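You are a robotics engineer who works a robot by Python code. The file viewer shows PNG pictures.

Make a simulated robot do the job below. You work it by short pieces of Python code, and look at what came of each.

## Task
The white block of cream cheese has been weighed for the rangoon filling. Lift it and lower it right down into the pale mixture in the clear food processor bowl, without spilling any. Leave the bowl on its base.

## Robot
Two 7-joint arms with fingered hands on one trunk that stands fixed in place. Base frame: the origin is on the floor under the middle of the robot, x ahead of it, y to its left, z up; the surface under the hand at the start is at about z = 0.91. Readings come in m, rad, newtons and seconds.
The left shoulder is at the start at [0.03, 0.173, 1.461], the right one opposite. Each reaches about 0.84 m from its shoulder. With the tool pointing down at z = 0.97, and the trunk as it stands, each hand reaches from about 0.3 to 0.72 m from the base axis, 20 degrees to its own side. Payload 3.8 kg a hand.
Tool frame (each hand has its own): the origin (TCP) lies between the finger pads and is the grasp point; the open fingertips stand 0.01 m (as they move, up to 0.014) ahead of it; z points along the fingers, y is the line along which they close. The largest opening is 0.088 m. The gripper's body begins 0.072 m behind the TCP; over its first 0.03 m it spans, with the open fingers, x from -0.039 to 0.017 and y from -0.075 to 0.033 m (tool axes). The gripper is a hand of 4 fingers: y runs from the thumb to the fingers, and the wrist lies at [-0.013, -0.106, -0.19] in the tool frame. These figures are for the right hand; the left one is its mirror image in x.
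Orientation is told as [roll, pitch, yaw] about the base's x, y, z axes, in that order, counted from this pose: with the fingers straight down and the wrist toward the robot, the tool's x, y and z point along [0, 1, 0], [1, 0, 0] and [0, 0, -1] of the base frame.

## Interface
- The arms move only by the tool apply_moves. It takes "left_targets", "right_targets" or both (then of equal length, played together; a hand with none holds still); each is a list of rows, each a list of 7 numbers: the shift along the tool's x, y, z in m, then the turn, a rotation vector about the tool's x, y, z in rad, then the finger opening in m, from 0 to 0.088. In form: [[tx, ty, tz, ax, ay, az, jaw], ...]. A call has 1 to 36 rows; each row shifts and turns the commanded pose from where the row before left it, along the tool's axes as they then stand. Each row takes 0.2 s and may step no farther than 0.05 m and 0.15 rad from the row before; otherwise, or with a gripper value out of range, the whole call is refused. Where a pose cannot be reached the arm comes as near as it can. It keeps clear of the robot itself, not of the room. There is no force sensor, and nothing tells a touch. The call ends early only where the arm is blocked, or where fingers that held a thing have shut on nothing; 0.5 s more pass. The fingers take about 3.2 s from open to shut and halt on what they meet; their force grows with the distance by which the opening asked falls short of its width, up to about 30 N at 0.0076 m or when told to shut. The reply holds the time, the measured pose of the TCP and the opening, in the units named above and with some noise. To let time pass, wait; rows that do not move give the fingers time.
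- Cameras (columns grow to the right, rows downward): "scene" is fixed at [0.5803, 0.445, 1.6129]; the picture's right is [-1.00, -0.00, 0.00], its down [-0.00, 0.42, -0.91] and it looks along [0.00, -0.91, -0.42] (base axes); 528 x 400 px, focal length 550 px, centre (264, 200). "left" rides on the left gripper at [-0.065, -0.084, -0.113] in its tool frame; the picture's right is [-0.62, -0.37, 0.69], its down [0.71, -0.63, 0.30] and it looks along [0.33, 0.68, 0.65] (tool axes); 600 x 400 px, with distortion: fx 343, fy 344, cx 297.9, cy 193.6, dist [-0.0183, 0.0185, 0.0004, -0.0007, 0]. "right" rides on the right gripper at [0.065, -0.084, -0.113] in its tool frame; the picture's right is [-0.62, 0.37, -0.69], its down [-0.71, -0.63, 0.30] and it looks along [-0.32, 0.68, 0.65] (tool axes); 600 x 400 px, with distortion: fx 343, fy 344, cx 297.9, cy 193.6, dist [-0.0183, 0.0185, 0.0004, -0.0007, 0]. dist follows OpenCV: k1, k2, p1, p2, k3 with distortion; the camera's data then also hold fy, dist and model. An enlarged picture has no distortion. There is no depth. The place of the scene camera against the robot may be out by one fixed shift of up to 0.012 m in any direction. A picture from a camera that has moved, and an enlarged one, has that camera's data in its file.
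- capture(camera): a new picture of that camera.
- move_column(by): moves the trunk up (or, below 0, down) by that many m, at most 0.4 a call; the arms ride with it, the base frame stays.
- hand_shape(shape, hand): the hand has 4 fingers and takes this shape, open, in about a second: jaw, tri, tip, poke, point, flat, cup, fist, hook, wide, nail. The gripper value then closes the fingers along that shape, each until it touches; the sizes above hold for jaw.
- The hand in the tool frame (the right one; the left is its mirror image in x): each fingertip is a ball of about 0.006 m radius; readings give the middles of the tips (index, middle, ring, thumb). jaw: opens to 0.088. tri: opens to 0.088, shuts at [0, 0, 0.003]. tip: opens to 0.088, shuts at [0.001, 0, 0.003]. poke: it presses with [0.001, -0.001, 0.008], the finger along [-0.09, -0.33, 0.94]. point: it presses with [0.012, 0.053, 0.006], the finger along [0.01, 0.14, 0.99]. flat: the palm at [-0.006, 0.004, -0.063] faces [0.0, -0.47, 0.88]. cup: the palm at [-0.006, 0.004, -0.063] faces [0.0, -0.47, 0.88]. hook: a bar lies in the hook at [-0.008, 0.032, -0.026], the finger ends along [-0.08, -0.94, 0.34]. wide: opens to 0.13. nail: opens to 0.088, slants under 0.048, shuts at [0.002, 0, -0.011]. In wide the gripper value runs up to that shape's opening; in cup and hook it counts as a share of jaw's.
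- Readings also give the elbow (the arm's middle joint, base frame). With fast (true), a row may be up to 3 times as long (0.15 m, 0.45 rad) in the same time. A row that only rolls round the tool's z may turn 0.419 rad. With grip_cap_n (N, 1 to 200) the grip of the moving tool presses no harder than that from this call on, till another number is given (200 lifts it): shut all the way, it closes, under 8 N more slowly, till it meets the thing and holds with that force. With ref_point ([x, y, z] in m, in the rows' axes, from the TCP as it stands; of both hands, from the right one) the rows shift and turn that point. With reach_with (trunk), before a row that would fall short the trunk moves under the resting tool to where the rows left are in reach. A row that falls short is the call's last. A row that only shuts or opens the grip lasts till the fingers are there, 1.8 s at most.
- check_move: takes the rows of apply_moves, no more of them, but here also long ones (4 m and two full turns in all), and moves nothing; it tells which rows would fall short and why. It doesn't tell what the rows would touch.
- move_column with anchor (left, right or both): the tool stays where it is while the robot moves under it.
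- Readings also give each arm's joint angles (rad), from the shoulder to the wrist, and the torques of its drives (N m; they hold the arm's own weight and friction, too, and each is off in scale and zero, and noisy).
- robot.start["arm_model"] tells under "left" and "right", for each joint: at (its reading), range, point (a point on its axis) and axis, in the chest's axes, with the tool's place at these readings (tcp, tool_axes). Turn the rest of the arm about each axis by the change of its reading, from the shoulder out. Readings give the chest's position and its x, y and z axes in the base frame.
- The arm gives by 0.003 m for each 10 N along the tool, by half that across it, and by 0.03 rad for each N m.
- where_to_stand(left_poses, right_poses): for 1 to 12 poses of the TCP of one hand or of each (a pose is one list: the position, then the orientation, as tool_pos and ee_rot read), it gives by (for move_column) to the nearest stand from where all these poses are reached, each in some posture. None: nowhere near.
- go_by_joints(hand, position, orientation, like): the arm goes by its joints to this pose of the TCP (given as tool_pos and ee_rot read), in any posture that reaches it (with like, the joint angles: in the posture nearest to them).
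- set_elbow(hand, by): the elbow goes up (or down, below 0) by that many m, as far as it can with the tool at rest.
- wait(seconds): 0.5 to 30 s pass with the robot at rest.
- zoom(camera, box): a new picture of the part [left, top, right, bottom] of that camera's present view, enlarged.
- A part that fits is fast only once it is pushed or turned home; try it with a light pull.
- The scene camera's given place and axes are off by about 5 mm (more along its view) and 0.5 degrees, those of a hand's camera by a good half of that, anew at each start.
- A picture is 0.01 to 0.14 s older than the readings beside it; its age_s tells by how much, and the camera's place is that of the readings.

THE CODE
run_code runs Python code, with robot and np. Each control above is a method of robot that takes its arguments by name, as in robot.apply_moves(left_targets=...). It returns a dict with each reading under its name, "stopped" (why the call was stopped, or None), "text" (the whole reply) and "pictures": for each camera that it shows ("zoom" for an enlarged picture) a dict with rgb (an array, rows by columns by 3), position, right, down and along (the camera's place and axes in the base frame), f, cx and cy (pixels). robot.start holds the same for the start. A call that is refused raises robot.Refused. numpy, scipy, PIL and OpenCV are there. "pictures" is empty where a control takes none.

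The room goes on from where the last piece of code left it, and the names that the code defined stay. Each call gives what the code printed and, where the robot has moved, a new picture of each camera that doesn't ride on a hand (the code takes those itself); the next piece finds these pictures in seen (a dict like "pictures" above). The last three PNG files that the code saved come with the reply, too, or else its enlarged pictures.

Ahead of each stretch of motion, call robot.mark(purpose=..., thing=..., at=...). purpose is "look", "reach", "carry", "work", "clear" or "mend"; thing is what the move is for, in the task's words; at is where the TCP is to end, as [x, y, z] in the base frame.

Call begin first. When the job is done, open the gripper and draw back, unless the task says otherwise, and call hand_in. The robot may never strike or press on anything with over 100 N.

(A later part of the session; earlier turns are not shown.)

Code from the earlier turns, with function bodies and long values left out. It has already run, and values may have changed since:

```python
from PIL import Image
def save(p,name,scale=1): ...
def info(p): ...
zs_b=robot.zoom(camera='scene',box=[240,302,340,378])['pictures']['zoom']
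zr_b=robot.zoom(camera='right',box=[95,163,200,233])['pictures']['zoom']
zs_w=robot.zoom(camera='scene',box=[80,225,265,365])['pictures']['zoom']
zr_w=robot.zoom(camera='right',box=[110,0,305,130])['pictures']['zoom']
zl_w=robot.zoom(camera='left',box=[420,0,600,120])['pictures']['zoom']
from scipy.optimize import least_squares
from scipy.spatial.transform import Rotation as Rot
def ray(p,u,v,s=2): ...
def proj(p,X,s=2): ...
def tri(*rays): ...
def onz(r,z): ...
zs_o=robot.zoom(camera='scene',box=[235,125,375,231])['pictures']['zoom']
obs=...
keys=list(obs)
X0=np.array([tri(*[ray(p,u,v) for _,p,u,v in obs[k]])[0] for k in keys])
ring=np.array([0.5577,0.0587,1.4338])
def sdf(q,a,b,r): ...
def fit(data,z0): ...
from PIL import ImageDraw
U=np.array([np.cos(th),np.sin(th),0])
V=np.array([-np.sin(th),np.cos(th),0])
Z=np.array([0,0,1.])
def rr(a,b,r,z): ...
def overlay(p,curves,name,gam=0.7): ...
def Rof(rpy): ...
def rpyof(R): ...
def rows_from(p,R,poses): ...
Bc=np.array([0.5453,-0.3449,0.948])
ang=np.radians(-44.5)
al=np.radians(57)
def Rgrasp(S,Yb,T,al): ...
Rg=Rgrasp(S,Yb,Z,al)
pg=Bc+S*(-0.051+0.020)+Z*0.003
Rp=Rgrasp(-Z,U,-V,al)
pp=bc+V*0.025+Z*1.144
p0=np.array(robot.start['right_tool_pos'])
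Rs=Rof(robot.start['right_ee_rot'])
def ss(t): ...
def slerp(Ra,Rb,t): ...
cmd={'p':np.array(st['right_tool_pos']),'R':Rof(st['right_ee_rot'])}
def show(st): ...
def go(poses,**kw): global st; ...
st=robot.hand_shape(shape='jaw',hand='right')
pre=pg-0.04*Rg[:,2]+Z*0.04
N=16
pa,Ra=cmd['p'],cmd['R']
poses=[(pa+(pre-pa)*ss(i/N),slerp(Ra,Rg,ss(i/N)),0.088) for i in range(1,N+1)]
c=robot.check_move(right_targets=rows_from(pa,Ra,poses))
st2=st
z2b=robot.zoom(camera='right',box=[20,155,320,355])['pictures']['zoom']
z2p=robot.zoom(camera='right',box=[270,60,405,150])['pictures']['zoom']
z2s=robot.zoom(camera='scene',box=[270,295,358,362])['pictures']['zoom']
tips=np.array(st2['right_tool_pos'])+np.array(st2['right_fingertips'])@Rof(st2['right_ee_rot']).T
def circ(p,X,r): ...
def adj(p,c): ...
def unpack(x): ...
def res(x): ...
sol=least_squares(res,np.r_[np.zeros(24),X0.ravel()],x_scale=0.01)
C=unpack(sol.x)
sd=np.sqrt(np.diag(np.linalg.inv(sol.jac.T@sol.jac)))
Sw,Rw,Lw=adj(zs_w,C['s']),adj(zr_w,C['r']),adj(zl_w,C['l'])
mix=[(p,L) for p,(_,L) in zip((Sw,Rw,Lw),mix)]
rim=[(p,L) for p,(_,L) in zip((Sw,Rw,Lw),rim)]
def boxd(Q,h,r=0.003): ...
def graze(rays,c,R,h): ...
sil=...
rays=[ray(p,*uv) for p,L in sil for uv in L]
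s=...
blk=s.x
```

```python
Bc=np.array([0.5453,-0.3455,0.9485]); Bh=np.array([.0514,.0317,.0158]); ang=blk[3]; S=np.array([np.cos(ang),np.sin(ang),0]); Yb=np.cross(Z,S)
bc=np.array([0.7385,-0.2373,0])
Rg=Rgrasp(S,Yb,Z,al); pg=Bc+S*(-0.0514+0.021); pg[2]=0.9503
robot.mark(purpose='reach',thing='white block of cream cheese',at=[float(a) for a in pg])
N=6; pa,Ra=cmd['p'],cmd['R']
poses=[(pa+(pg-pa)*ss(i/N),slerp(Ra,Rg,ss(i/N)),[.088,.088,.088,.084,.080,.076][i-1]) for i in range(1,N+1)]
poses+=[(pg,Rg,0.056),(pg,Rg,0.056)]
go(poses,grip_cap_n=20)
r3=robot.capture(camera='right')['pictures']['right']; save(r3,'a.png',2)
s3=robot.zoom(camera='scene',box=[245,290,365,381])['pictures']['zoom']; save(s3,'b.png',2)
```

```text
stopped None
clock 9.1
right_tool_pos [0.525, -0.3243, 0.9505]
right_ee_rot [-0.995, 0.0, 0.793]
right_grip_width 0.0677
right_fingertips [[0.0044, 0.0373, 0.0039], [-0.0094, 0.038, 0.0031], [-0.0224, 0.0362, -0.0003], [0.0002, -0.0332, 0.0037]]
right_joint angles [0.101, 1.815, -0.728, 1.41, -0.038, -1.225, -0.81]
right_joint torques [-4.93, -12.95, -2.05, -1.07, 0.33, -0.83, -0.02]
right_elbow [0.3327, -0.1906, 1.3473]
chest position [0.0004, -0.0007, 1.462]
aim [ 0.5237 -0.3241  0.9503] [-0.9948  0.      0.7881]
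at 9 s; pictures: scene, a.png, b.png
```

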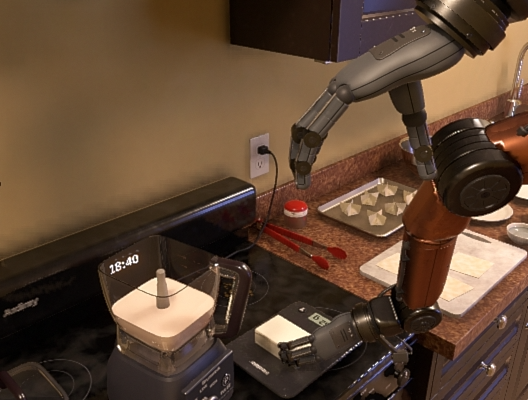

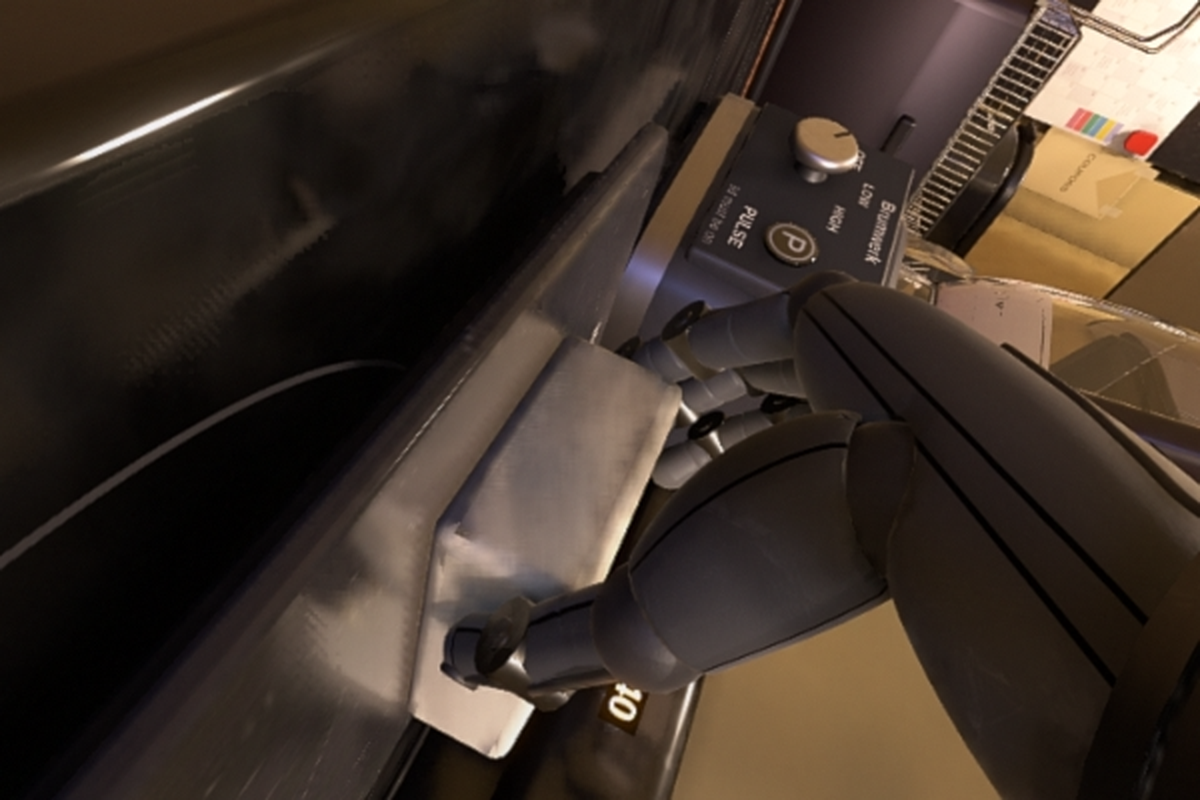

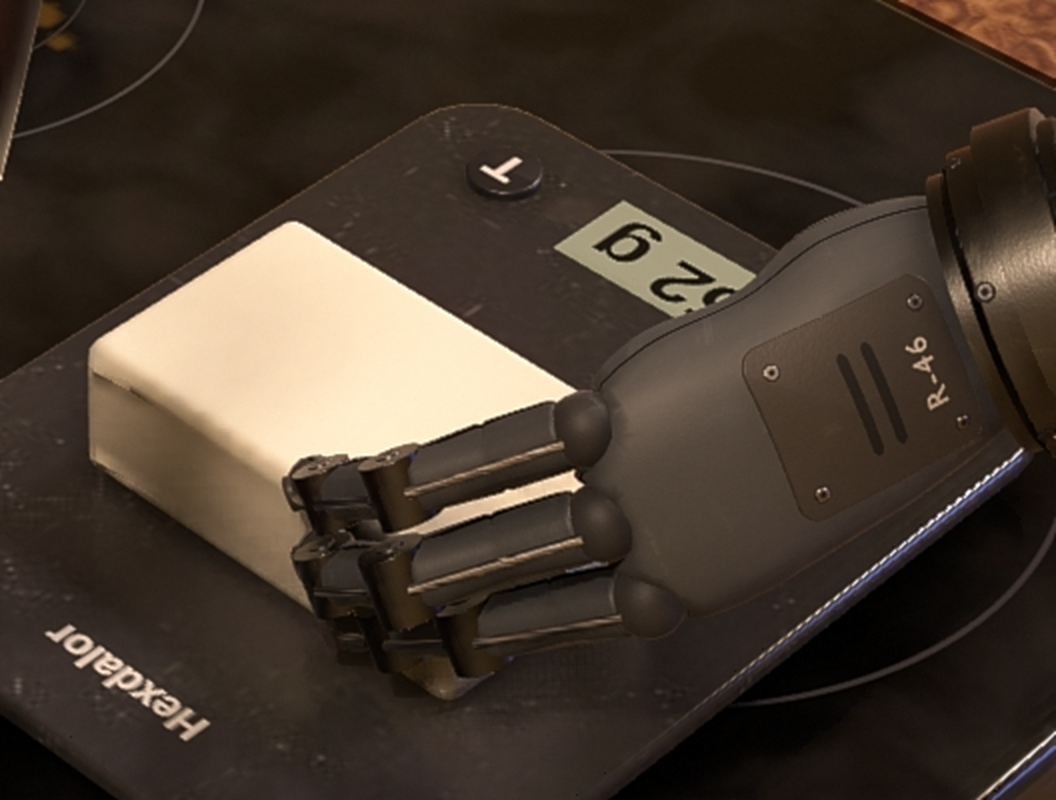

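```python
st=robot.wait(seconds=0.5); show(st)
z3=robot.zoom(camera='right',box=[110,140,485,390])['pictures']['zoom']
def tipsof(st): return np.array(st['right_tool_pos'])+np.array(st['right_fingertips'])@Rof(st['right_ee_rot']).T
def boxedges(c,R,h):
    E=[]
    for ax in range(3):
        o=[a for a in range(3) if a!=ax]
        for s1 in(-1,1):
            for s2 in(-1,1):
                q=np.zeros((2,3)); q[:,ax]=[-h[ax],h[ax]]; q[:,o[0]]=s1*h[o[0]]; q[:,o[1]]=s2*h[o[1]]
                E.append((c+q@R.T,'cyan'))
    return E
RB=np.stack([S,Yb,Z],1)
overlay(adj(z3,C['r2']),[(circ(z3,t,0.006),'lime') for t in tipsof(st)]+boxedges(Bc,RB,Bh),'a.png')
z3w=robot.zoom(camera='right',box=[440,110,600,217])['pictures']['zoom']
cur=[(rr(.0644,.0576,.0246,1.1048),'lime'),(rr(.060,.0535,.024,1.085),'cyan'),(rr(.054,.048,.022,1.070),'red')]
overlay(adj(z3w,C['r2']),cur,'b.png')
s3=robot.zoom(camera='scene',box=[245,290,365,381])['pictures']['zoom']
overlay(adj(s3,C['s']),[(circ(s3,t,0.006),'lime') for t in tipsof(st)]+boxedges(Bc,RB,Bh),'c.png')
```

```text
stopped None
clock 9.6
right_tool_pos [0.5251, -0.3243, 0.9505]
right_ee_rot [-0.995, 0.0, 0.794]
right_grip_width 0.0664
right_fingertips [[0.0044, 0.0373, 0.0039], [-0.0087, 0.0385, 0.0043], [-0.0234, 0.0341, 0.0], [0.0004, -0.0347, 0.0037]]
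right_joint angles [0.101, 1.815, -0.728, 1.41, -0.038, -1.225, -0.81]
right_joint torques [-5.0, -13.29, -1.97, -0.74, 0.35, -0.79, 0.01]
right_elbow [0.3327, -0.1906, 1.3473]
chest position [0.0004, -0.0007, 1.462]
at 10 s; pictures: scene, a.png, b.png, c.png
```

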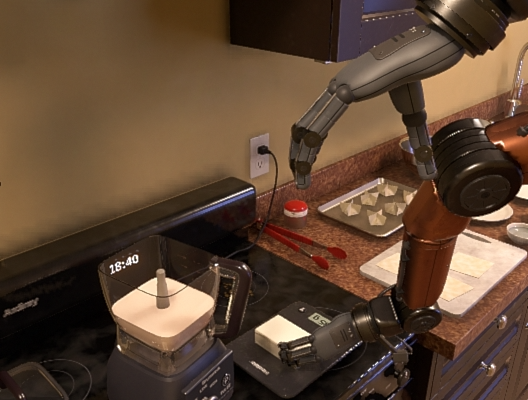

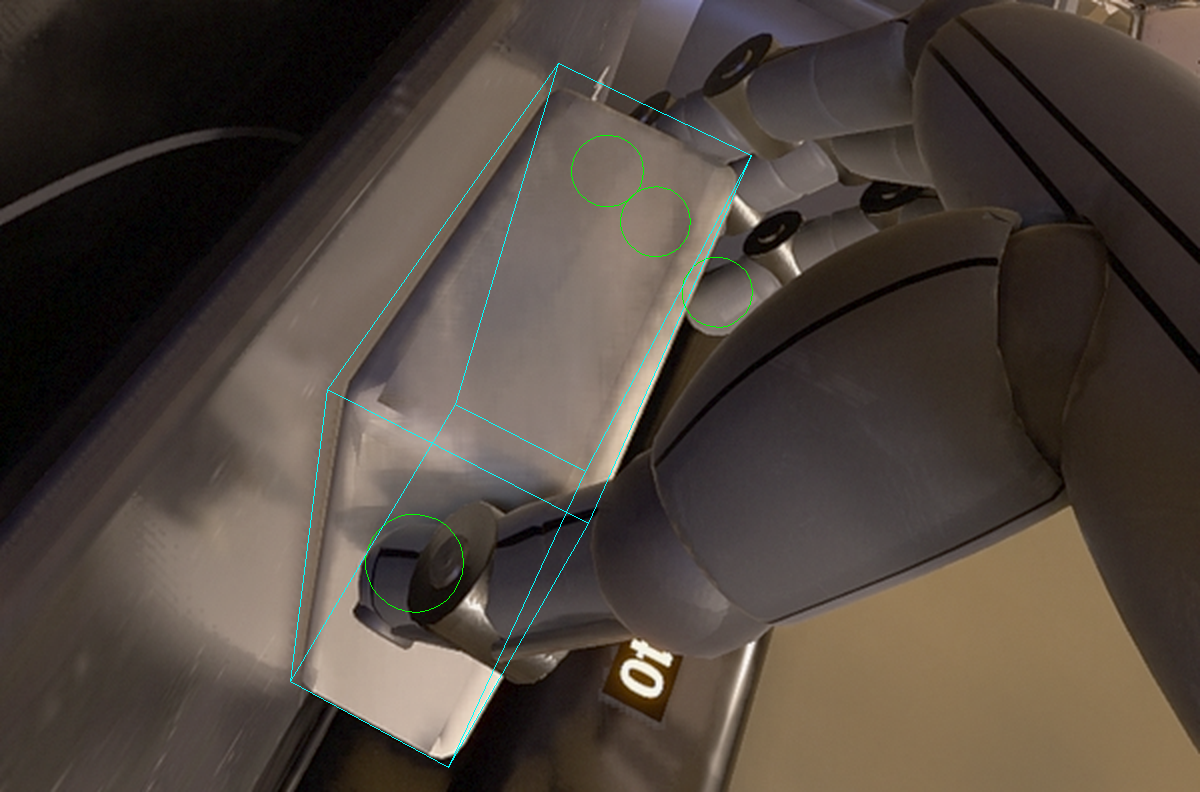

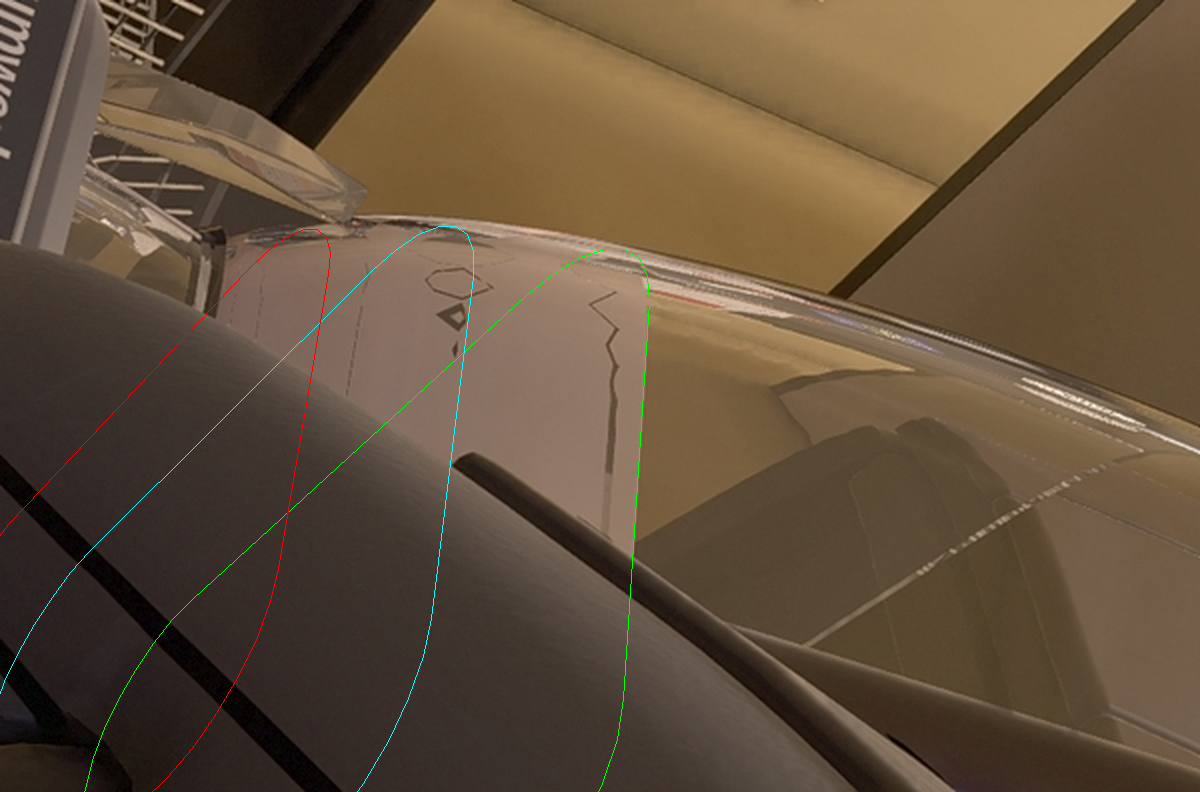

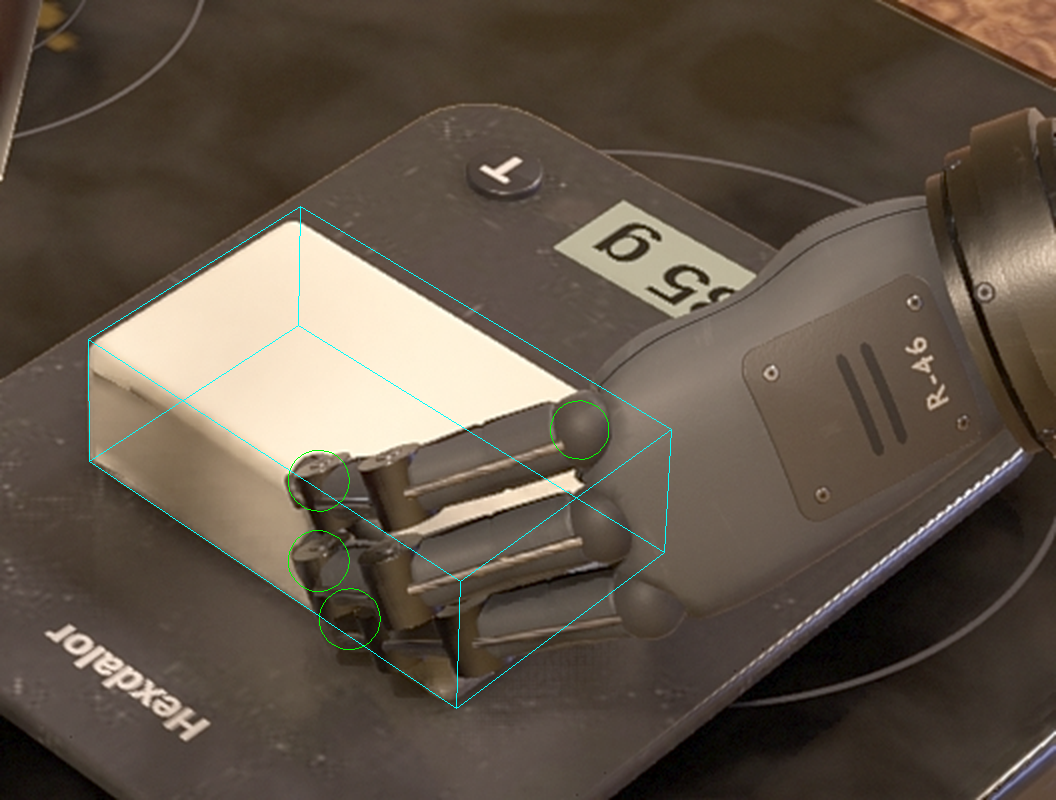

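```python
o,d=ray(adj(z3w,C['r2']),220,285)
for u in(-.052,-.048,-.044,-.04):
    t=(u-(o-bc)@U)/(d@U); X=o+t*d; print(u,(X-bc)@V,X[2])
robot.mark(purpose='carry',thing='white block of cream cheese',at=[float(a) for a in pp])
N=5; pa,Ra=cmd['p'],cmd['R']; p1=pa+Z*0.035; R1=slerp(Rg,Rp,0.10)
poses=[(pa+(p1-pa)*ss(i/N),slerp(Ra,R1,ss(i/N)**1.5),0.056) for i in range(1,N+1)]
go(poses)
pT0,RT0=np.array([0.5251,-0.3243,0.9505]),Rof([-0.995,0,0.794])
bt=RT0.T@(Bc-pT0); BRt=RT0.T@RB
def blockpose(st):
    p,R=np.array(st['right_tool_pos']),Rof(st['right_ee_rot']); return p+R@bt,R@BRt
z4=robot.zoom(camera='right',box=[110,140,485,390])['pictures']['zoom']
overlay(adj(z4,C['r2']),boxedges(*blockpose(st),Bh),'a.png')
s4=robot.zoom(camera='scene',box=[245,280,365,371])['pictures']['zoom']
overlay(adj(s4,C['s']),boxedges(*blockpose(st),Bh),'b.png')
```

```text
-0.052 0.018018053456660972 1.0576270948760218
-0.048 0.022985778225023824 1.0594262044450942
-0.044 0.02795350299338653 1.0612253140141665
-0.04 0.0329212277617493 1.0630244235832391
stopped None
clock 11.0
right_tool_pos [0.5254, -0.3239, 0.9858]
right_ee_rot [-0.858, -0.103, 0.677]
right_grip_width 0.0662
right_fingertips [[0.0044, 0.0373, 0.0039], [-0.0095, 0.0378, 0.003], [-0.0234, 0.0341, 0.0], [-0.0002, -0.0338, 0.0039]]
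right_joint angles [0.077, 1.662, -0.674, 1.571, -0.096, -1.216, -0.661]
right_joint torques [-5.59, -14.49, -2.0, -1.17, 0.39, -1.16, -0.07]
right_elbow [0.3444, -0.1978, 1.3916]
chest position [0.0005, -0.0009, 1.462]
aim [ 0.5237 -0.3241  0.9853] [-0.8598 -0.0997  0.674 ]
at 11 s; pictures: scene, a.png, b.png
```

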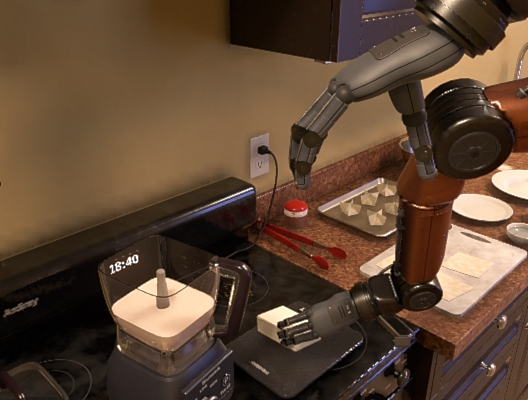

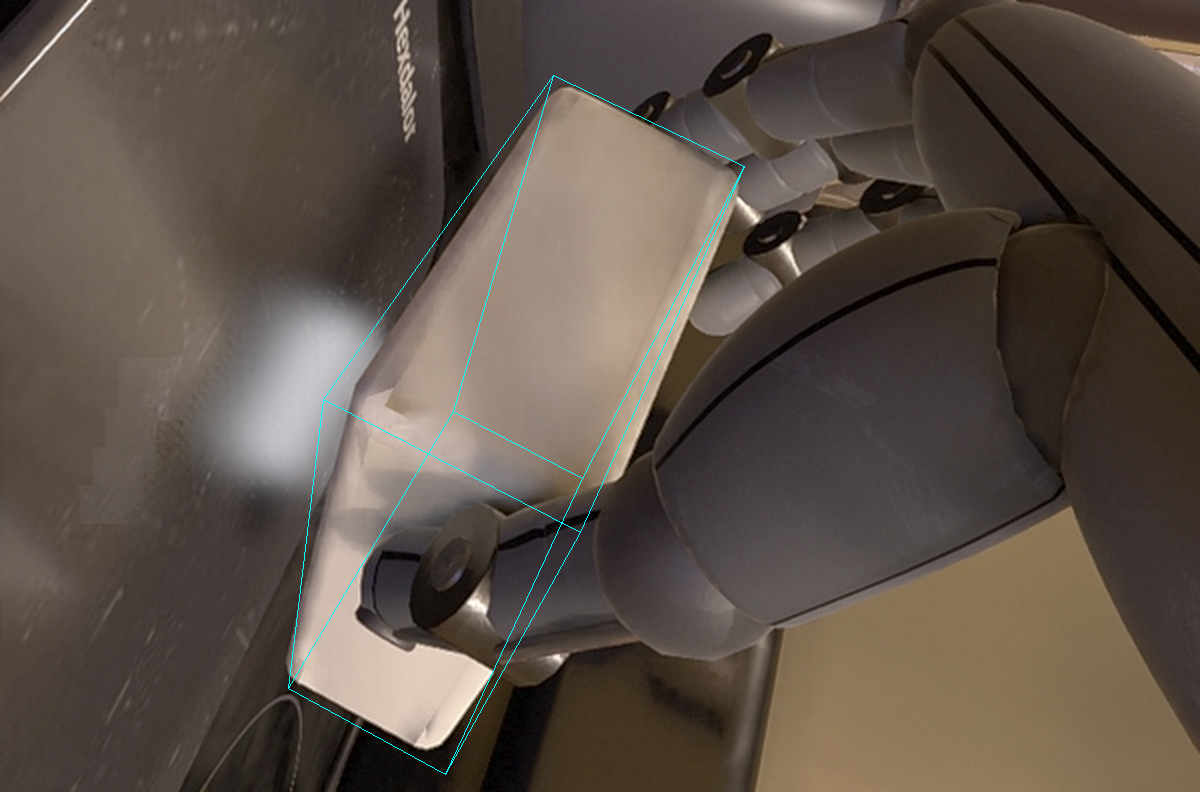

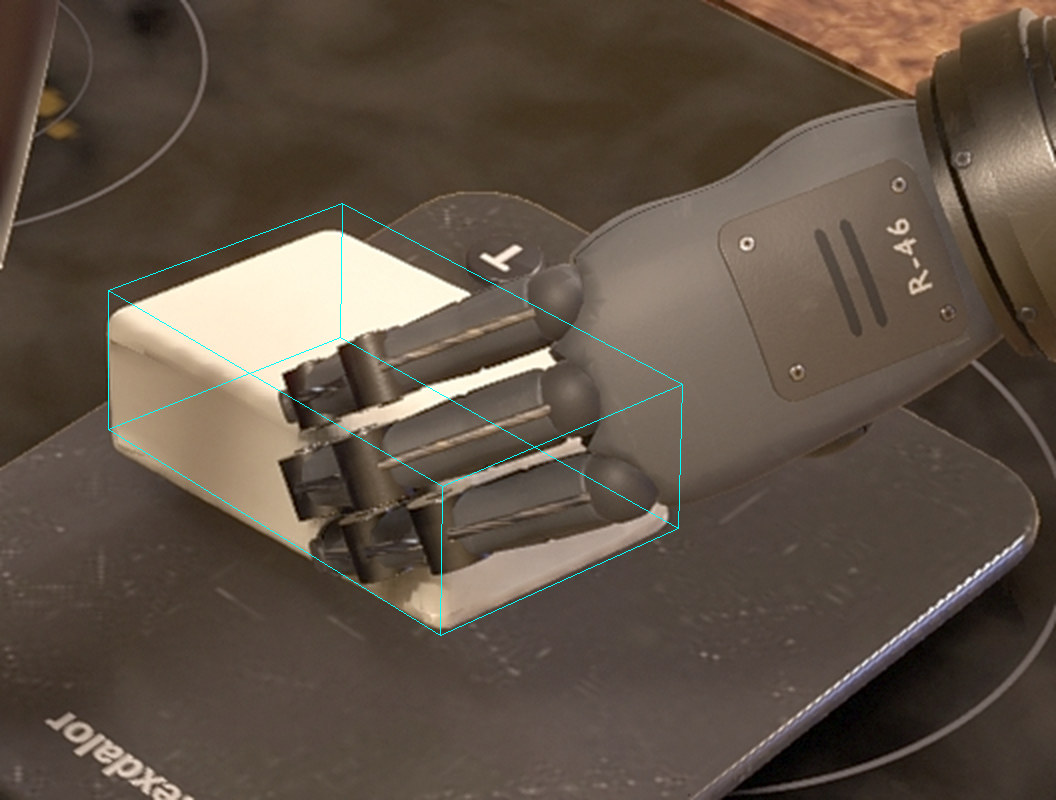

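```python
ph=bc+V*0.026+Z*1.285
pa,Ra=cmd['p'],cmd['R']
Rp=Rgrasp(-Z,U,-V,al+np.radians(2))
ctrl=np.array([pa,[0.52,-0.33,1.29],[0.58,-0.31,1.345],ph])
tt=np.linspace(0,1,400)[:,None]; B=(1-tt)**3*ctrl[0]+3*(1-tt)**2*tt*ctrl[1]+3*(1-tt)*tt**2*ctrl[2]+tt**3*ctrl[3]
L=np.r_[0,np.cumsum(np.linalg.norm(np.diff(B,axis=0),axis=1))]
N=26; poses=[]
for i in range(1,N+1):
    q=np.array([np.interp(ss(i/N)*L[-1],L,B[:,k]) for k in range(3)])
    poses.append((q,slerp(Ra,Rp,ss(min(1,i/19))),0.056))
g=np.array(np.meshgrid(*[np.linspace(-1,1,5)]*3)).reshape(3,-1).T
body=np.vstack([bt+(g*Bh)@BRt.T, np.array([-0.0095,0.0,-0.05])+g*[0.03,0.06,0.059]])
def clear(q,R):
    X=q+body@R.T
    a=boxd((X-bc-Z*1.044)@np.stack([U,V,Z],1),np.array([.073,.066,.136]),0.02).min()
    b=boxd(X-[0.632,-0.25,1.12],np.array([.035,.016,.065])).min()
    return round(a,3),round(b,3)
cl=[clear(q,R) for q,R,_ in poses]; print(L[-1],np.array(cl).T)
c=robot.check_move(right_targets=rows_from(pa,Ra,poses)); print(c['text'])
if c['text'].startswith('every row') and np.min(cl)>0.015:
    robot.mark(purpose='carry',thing='white block of cream cheese',at=[float(a) for a in pp])
    go(poses)
    z5=robot.capture(camera='right')['pictures']['right']
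    overlay(adj(z5,C['r2']),boxedges(*blockpose(st),Bh)+cur[:1]+[(rr(.0711,.0636,.0247,1.1781),'yellow')],'a.png',1)
    s5=robot.zoom(camera='scene',box=[60,160,260,312])['pictures']['zoom']
    overlay(adj(s5,C['s']),boxedges(*blockpose(st),Bh),'b.png',1)
    l5=robot.capture(camera='left')['pictures']['left']; save(l5,'c.png',2)
```

```text
0.5115859371021003 [[0.084 0.085 0.085 0.084 0.083 0.081 0.08  0.079 0.078 0.077 0.08  0.089
  0.099 0.089 0.077 0.065 0.054 0.047 0.044 0.04  0.036 0.032 0.029 0.026
  0.024 0.024]
 [0.043 0.043 0.043 0.04  0.037 0.032 0.033 0.034 0.036 0.041 0.045 0.054
  0.061 0.055 0.04  0.033 0.037 0.04  0.039 0.037 0.035 0.039 0.046 0.053
  0.058 0.06 ]]
every row is in reach
right fingertips at the last pose, as now bent (base frame): [[0.787, -0.231, 1.285], [0.781, -0.242, 1.279], [0.77, -0.252, 1.274], [0.726, -0.195, 1.283]]
stopped None
clock 16.7
right_tool_pos [0.7531, -0.215, 1.2861]
right_ee_rot [0.541, 0.005, -0.599]
right_grip_width 0.0648
right_fingertips [[0.0044, 0.0373, 0.0039], [-0.0089, 0.0367, 0.0032], [-0.0234, 0.0341, 0.0], [0.0018, -0.0345, 0.0021]]
right_joint angles [0.047, 1.091, -0.183, 0.998, -0.131, 0.211, 0.689]
right_joint torques [-6.99, -18.72, 1.49, -5.75, 0.08, -1.07, 0.06]
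right_elbow [0.3315, -0.2328, 1.5677]
chest position [0.0012, -0.001, 1.4624]
aim [ 0.7531 -0.2158  1.285 ] [ 0.5411 -0.     -0.5969]
at 17 s; pictures: scene, a.png, b.png, c.png
```

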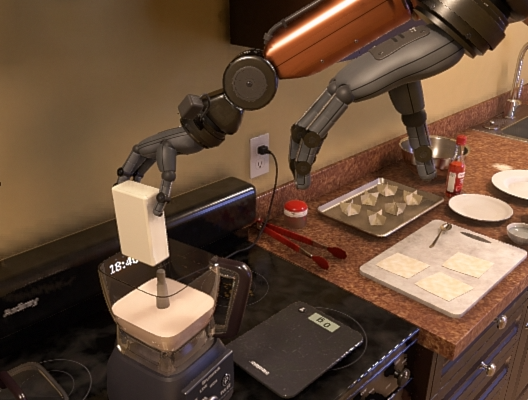

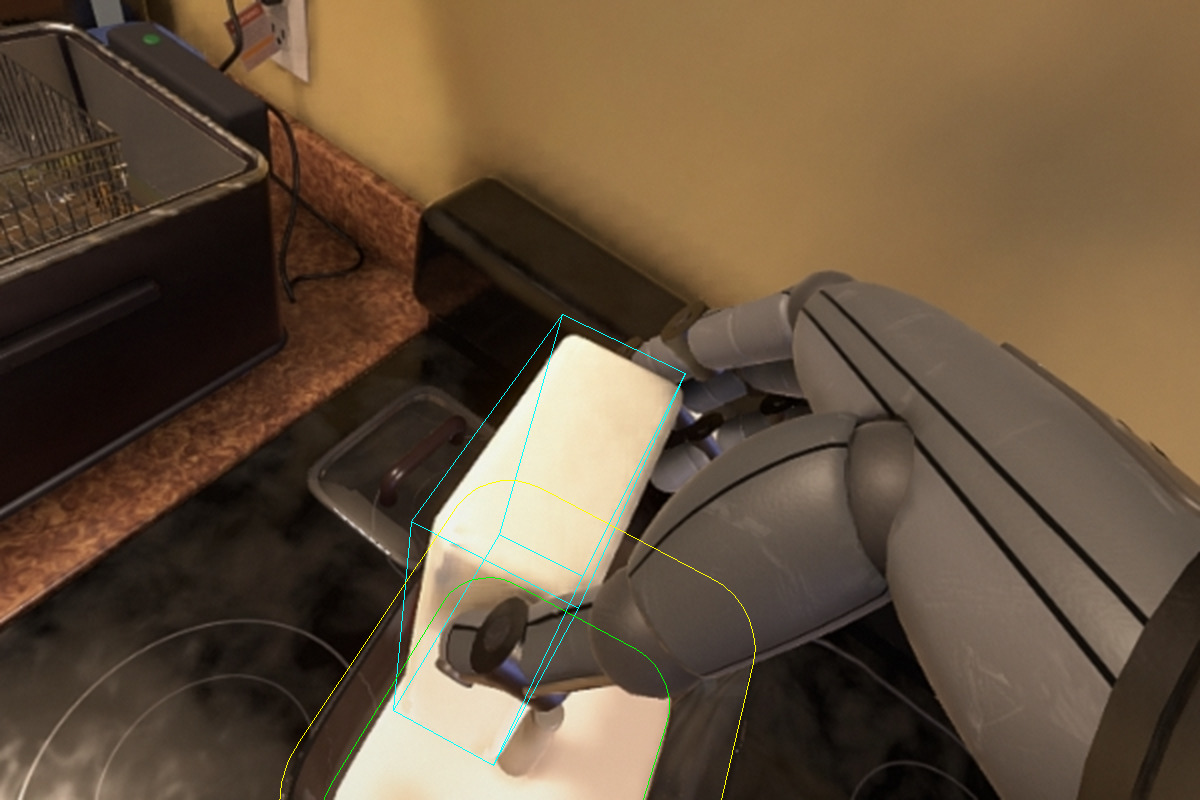

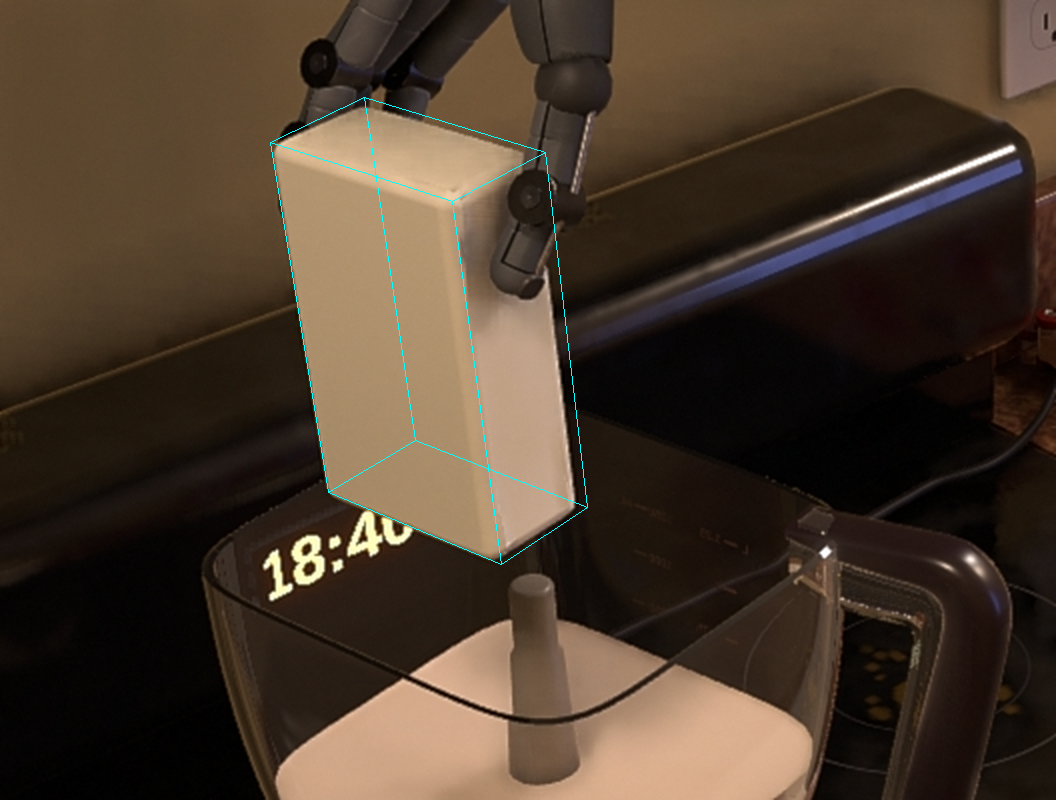

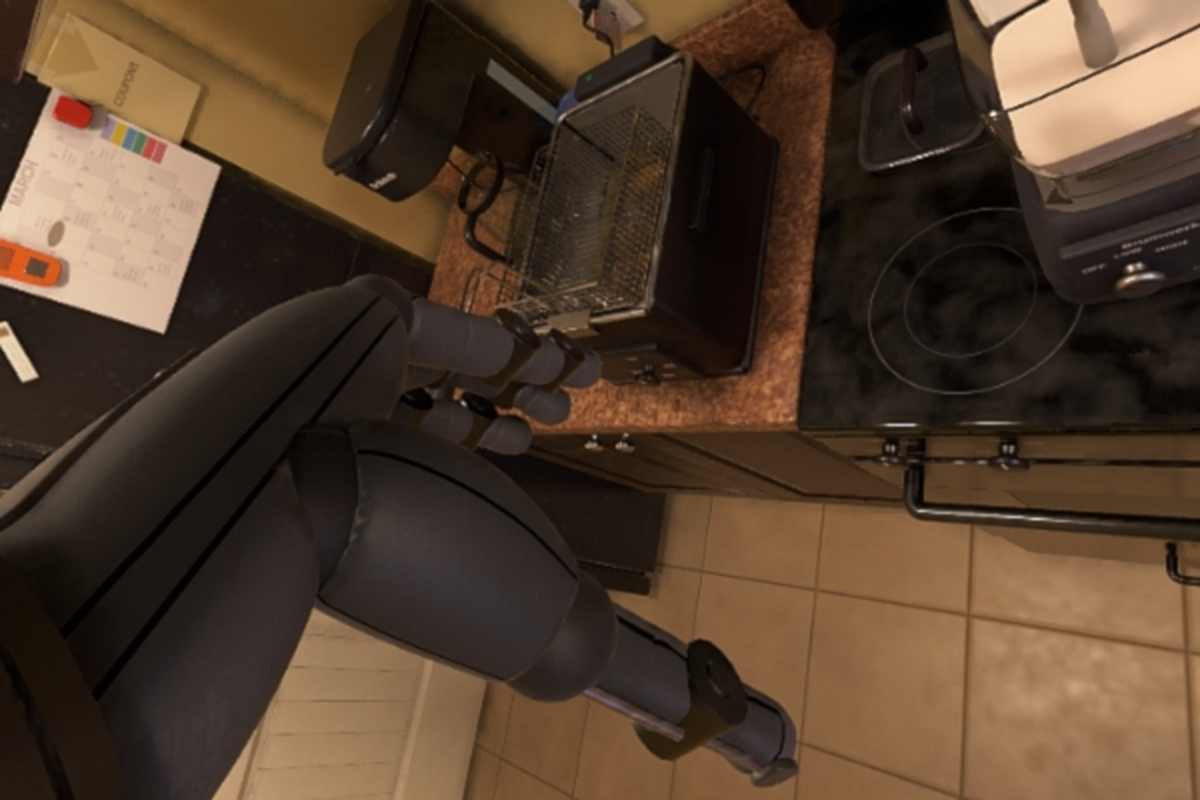

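```python
z5b=robot.zoom(camera='right',box=[100,155,467,400])['pictures']['zoom']; save(z5b,'a.png',2)
s5b=robot.zoom(camera='scene',box=[78,172,210,272])['pictures']['zoom']; save(s5b,'b.png',2)
l5b=robot.zoom(camera='left',box=[470,0,570,67])['pictures']['zoom']; save(l5b,'c.png',2)
```

```text
at 17 s; pictures: a.png, b.png, c.png
```

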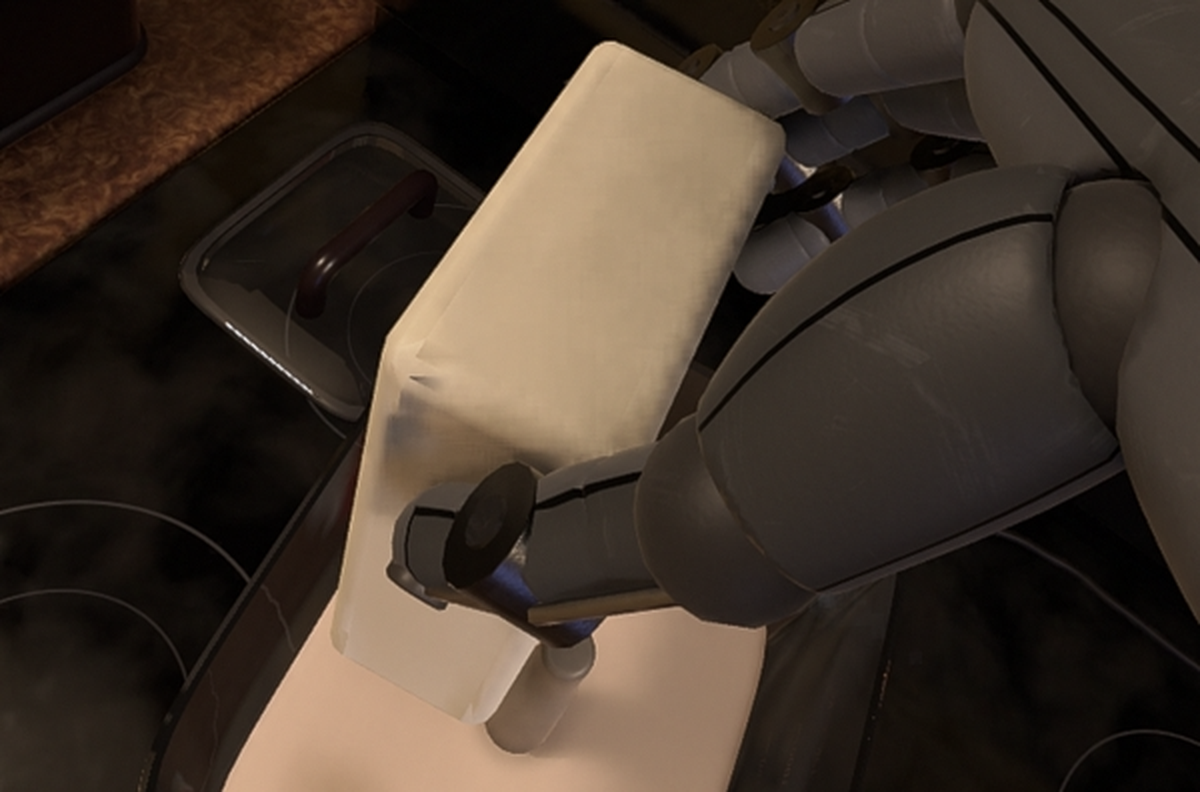

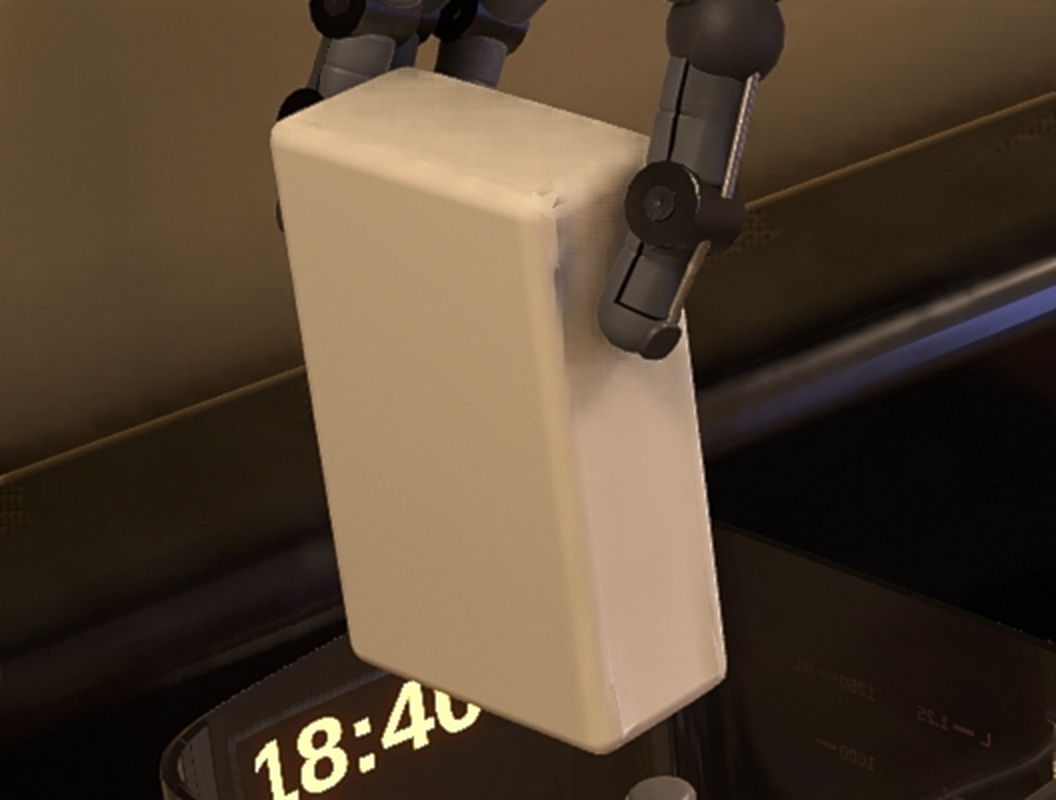

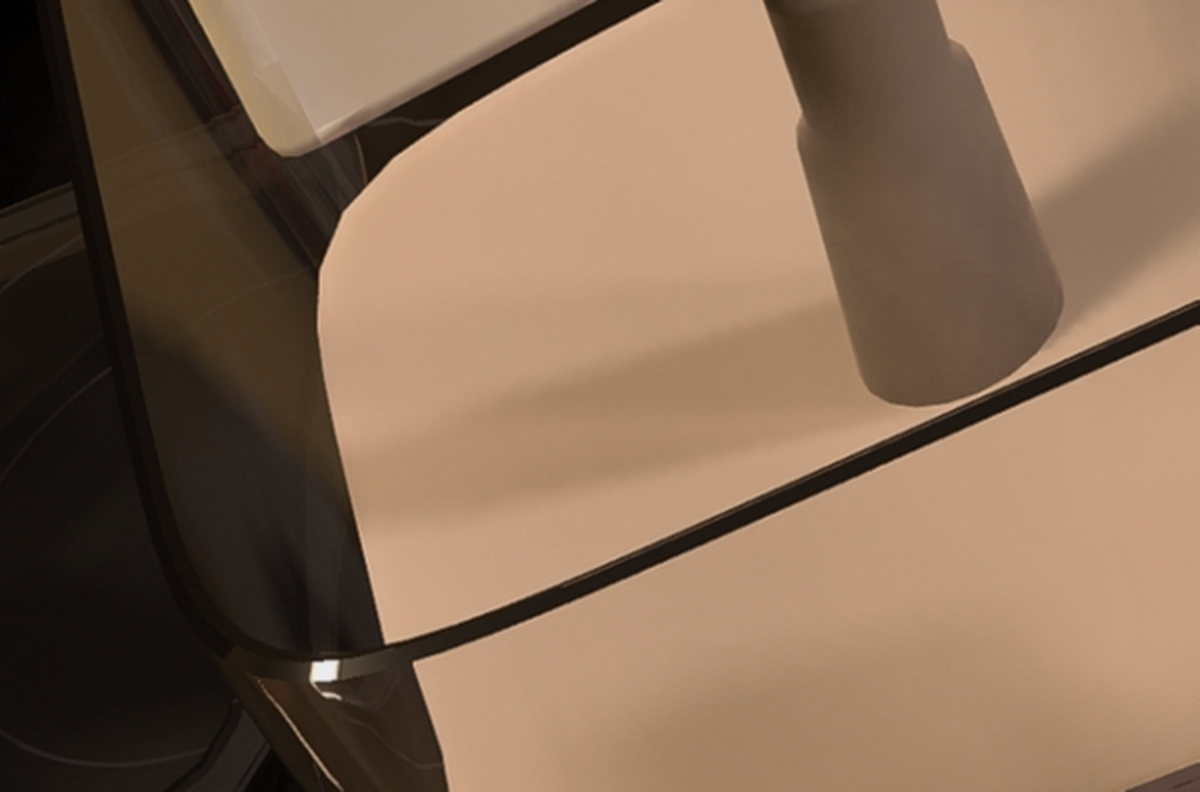

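```python
sil=[(adj(s5b,C['s']),[(295,113),(380,75),(440,74),(630,131),(275,170),(347,620),(380,669),(570,745),(635,738),(705,693),(723,640),(690,350)]),
(adj(z5b,C['r2']),[(640,53),(750,108),(580,68),(400,318),(378,380),(338,590),(370,672),(450,714),(770,185),(665,418),(520,672)]),
(adj(l5b,C['l']),[(195,10),(248,113),(350,135),(590,5)])]
rays=[ray(p,*uv) for p,L in sil for uv in L]
c0,Rb0=blockpose(st); F=np.stack([U,V,Z],1)
def fitblock(rays,c0,Rb0):
    s=least_squares(lambda x:np.r_[graze(rays,c0+x[:3]-1,Rot.from_rotvec(x[3:6]-1).as_matrix()@Rb0,Bh)],np.ones(6),x_scale=0.01,diff_step=1e-4)
    c,R=c0+s.x[:3]-1,Rot.from_rotvec(s.x[3:6]-1).as_matrix()@Rb0
    print('res',s.fun.mean(),s.fun.std(),'centre uvz',(c-bc)@F,'bottom',(c+R[:,0]*Bh[0]-bc)@F,'\naxes',F.T@R); return c,R
cb,Rb=fitblock(rays,c0,Rb0); print('pred',(c0-bc)@F)
print('spindle',proj(adj(z5b,C['r2']),[bc+Z*1.164,bc+Z*1.105]))
pT,RT=np.array(st['right_tool_pos']),Rof(st['right_ee_rot'])
bt=RT.T@(cb-pT); BRt=RT.T@Rb
Rwant=np.stack([-Z,U,-V],1); Rp=Rwant@BRt.T
pp=bc+V*0.0285+Z*(1.061+Bh[0])-Rp@bt; print('pp',pp,(pp-bc)@F,rpyof(Rp))
rimX=rr(.0711,.0636,.0247,1.1781); rimX=np.vstack([a+(b-a)*np.linspace(0,1,30)[:,None] for a,b in zip(rimX[:-1],rimX[1:])])
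hand=np.array([[0.659,-0.246,1.182]])+np.linspace(0,1,20)[:,None]*[-0.05,-0.005,0]
Q=(np.vstack([rimX,hand])-pp)@Rp
print('hand box',boxd(Q-[-0.0095,0.0,-0.05],np.array([0.0295,0.055,0.059])).min())
ax=np.array([0,-0.6,-0.8]); q=Q-[-0.013,-0.045,-0.108]; t=q@ax; rad=np.linalg.norm(q-t[:,None]*ax,axis=1)
print('flange',np.hypot(np.maximum(-t,0),np.maximum(rad-0.033,0)).min())
```

```text
res -0.00011056907991388077 0.0007371212025292217 centre uvz [0.0003 0.0268 1.2547] bottom [-0.0011  0.0265  1.2033] 
axes [[-0.0265  0.9996 -0.0012]
 [-0.0063 -0.0013 -1.    ]
 [-0.9996 -0.0265  0.0064]]
pred [-0.0016  0.0276  1.2568]
spindle [[563.4178 643.9491]
 [513.5642 709.4293]]
pp [ 0.753  -0.2131  1.1438] [-0.0016  0.0281  1.1438] [ 0.5474 -0.0215 -0.5978]
hand box 0.010401006782834482
flange 0.021865127356223587
at 17 s; pictures: none, as the robot has not moved
```

```python
print('scene+left'); fitblock([ray(p,*uv) for p,L in (sil[0],sil[2]) for uv in L],c0,Rb0)
mo=[(335,595),(285,680),(230,775),(765,650),(750,720),(732,788)]; ro=[(350,440),(255,578),(185,692),(150,760),(892,620),(875,730)]
def f(x):
    p=adj(z5b,C['r2']+x); r=list((proj(p,[bc+Z*1.164,bc+Z*1.105])-[[569,656],[518,721]]).ravel()/3)
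    r+=list(sdf(((np.array([onz(ray(p,*uv),1.1048) for uv in mo])-bc)@F)[:,:2],.0644,.0576,.0247)/0.001)
    r+=list(sdf(((np.array([onz(ray(p,*uv),1.1781) for uv in ro])-bc)@F)[:,:2],.0711,.0636,.0247)/0.001)
    return np.r_[r,x[:3]/0.002,x[3:]/0.005]
s=least_squares(f,np.zeros(6),x_scale=0.01); print(s.x,f(np.zeros(6)),s.fun)
p5=adj(z5b,C['r2']+s.x)
print('right only');fitblock([ray(p5,*uv) for uv in sil[1][1]],c0,Rb0)
print('all');cb,Rb=fitblock([ray(p,*uv) for p,L in (sil[0],sil[2],(p5,sil[1][1])) for uv in L],c0,Rb0)
print(proj(adj(l5b,C['l']),[bc+Z*1.105]),proj(adj(s5,C['s']),[bc+Z*1.164,bc+Z*1.105]))
print(info(l5b)['position'],zl_w['position'],RT.T@(z5b['position']-pT))
```

```text
scene+left
res 3.587972235538739e-05 0.0001719652299431584 centre uvz [0.0014 0.0269 1.2548] bottom [-0.0002  0.0264  1.2034] 
axes [[-0.0308  0.9994 -0.0129]
 [-0.0089 -0.0132 -0.9999]
 [-0.9995 -0.0307  0.0093]]
[-0.0007 -0.0019 -0.0007  0.0033  0.0003  0.0035] [-1.8607 -4.017  -1.4786 -3.8569 -2.9243 -3.2832 -3.7224  0.2298  1.3986
  2.0907 -2.0221 -1.5303 -2.502  -1.9267  0.6513  2.4376  0.      0.
  0.      0.      0.      0.    ] [-0.2863  0.0413  0.0067 -0.0933 -0.3814 -0.7063 -1.2075 -1.0528 -0.487
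  0.1622  0.3841  0.9275 -0.0202 -0.1777 -0.8082  0.9172 -0.3408 -0.9707
 -0.3431  0.6529  0.0661  0.7059]
right only
res 2.51994612638066e-05 0.00013877348199579066 centre uvz [0.0005 0.0279 1.255 ] bottom [-0.0005  0.027   1.2036] 
axes [[-0.0199  0.9998 -0.0098]
 [-0.0163 -0.0101 -0.9998]
 [-0.9997 -0.0198  0.0165]]
all
res -2.4728938025835376e-05 0.0002322797292867033 centre uvz [0.0004 0.0277 1.2553] bottom [-0.0005  0.0267  1.2039] 
axes [[-0.0192  0.9998 -0.0082]
 [-0.0192 -0.0086 -0.9998]
 [-0.9996 -0.019   0.0194]]
[[953.3369 342.2009]] [[532.351  586.9462]
 [548.2454 762.4485]]
[ 0.4258 -0.0285  1.547 ] [ 0.4243 -0.0282  1.5469] [ 0.063  -0.0838 -0.1128]
at 17 s; pictures: none, as the robot has not moved
```

```python
cb=bc+F@[0.0008,0.0273,1.255]; a=F@[-0.025,-0.013,-1]; a/=np.linalg.norm(a); b=F@[1,-0.01,0]; b-=a*(a@b); b/=np.linalg.norm(b); Rb=np.stack([a,b,np.cross(a,b)],1)
bt=RT.T@(cb-pT); BRt=RT.T@Rb
Rp=Rwant@BRt.T
def tcp_for(zb,v=0.028): return bc+V*v+Z*(zb+Bh[0])-Rp@bt
pp=tcp_for(1.061); print(pp,rpyof(Rp))
robot.mark(purpose='carry',thing='white block of cream cheese',at=[float(a) for a in pp])
pa,Ra=cmd['p'],cmd['R']; p1=tcp_for(1.090); N=16
poses=[]
for i in range(1,N+1):
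    q=pa+(p1-pa)*ss(min(1,i/6)); q[2]=pa[2]+(p1[2]-pa[2])*ss((i/N)**0.8)
    poses.append((q,slerp(Ra,Rp,ss(min(1,i/6))),0.056))
def look():
    global zr,zs,zl
    zr=robot.zoom(camera='right',box=[100,155,467,400])['pictures']['zoom']; 
    zs=robot.zoom(camera='scene',box=[80,190,278,340])['pictures']['zoom']
    zl=robot.zoom(camera='left',box=[450,0,600,100])['pictures']['zoom']
    im=Image.fromarray(np.asarray(zr['rgb']).astype(np.uint8)); im=im.resize((im.width*2,im.height*2),Image.LANCZOS); d=ImageDraw.Draw(im)
    for u,v in sil[1][1]: d.ellipse([u-2,v-2,u+2,v+2],fill='red')
    im.save('a.png')
    E=boxedges(*blockpose(st),Bh)+[(rr(.0711,.0636,.0247,1.1781),'yellow')]
    overlay(adj(zs,C['s']),E,'b.png',1); overlay(adj(zl,C['l']),E,'c.png',1)
    c,R=blockpose(st); print('bottom if no slip',(c+R[:,0]*Bh[0]-bc)@F)
c=robot.check_move(right_targets=rows_from(pa,Ra,poses+[(tcp_for(1.055),Rp,0.056)])); print(c['text'])
if c['text'].startswith('every row'):
    go(poses); look()
```

```text
[ 0.752  -0.2139  1.1434] [ 0.5541 -0.02   -0.5889]
every row is in reach
right fingertips at the last pose, as now bent (base frame): [[0.786, -0.229, 1.138], [0.779, -0.239, 1.132], [0.77, -0.249, 1.127], [0.725, -0.192, 1.136]]
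stopped None
clock 21.0
right_tool_pos [0.7512, -0.2136, 1.1732]
right_ee_rot [0.558, -0.017, -0.59]
right_grip_width 0.0641
right_fingertips [[0.0044, 0.0373, 0.0039], [-0.0101, 0.0376, 0.0031], [-0.0234, 0.0341, 0.0], [0.0002, -0.0343, 0.0023]]
right_joint angles [0.145, 1.319, -0.127, 0.901, -0.138, 0.04, 0.635]
right_joint torques [-7.24, -19.16, 1.58, -5.43, 0.09, -1.03, 0.08]
right_elbow [0.3443, -0.2368, 1.4937]
chest position [0.0013, -0.0011, 1.4624]
aim [ 0.752  -0.2139  1.1724] [ 0.5541 -0.02   -0.5889]

bottom if no slip [-0.001   0.0281  1.0908]
at 21 s; pictures: scene, a.png, b.png, c.png
```

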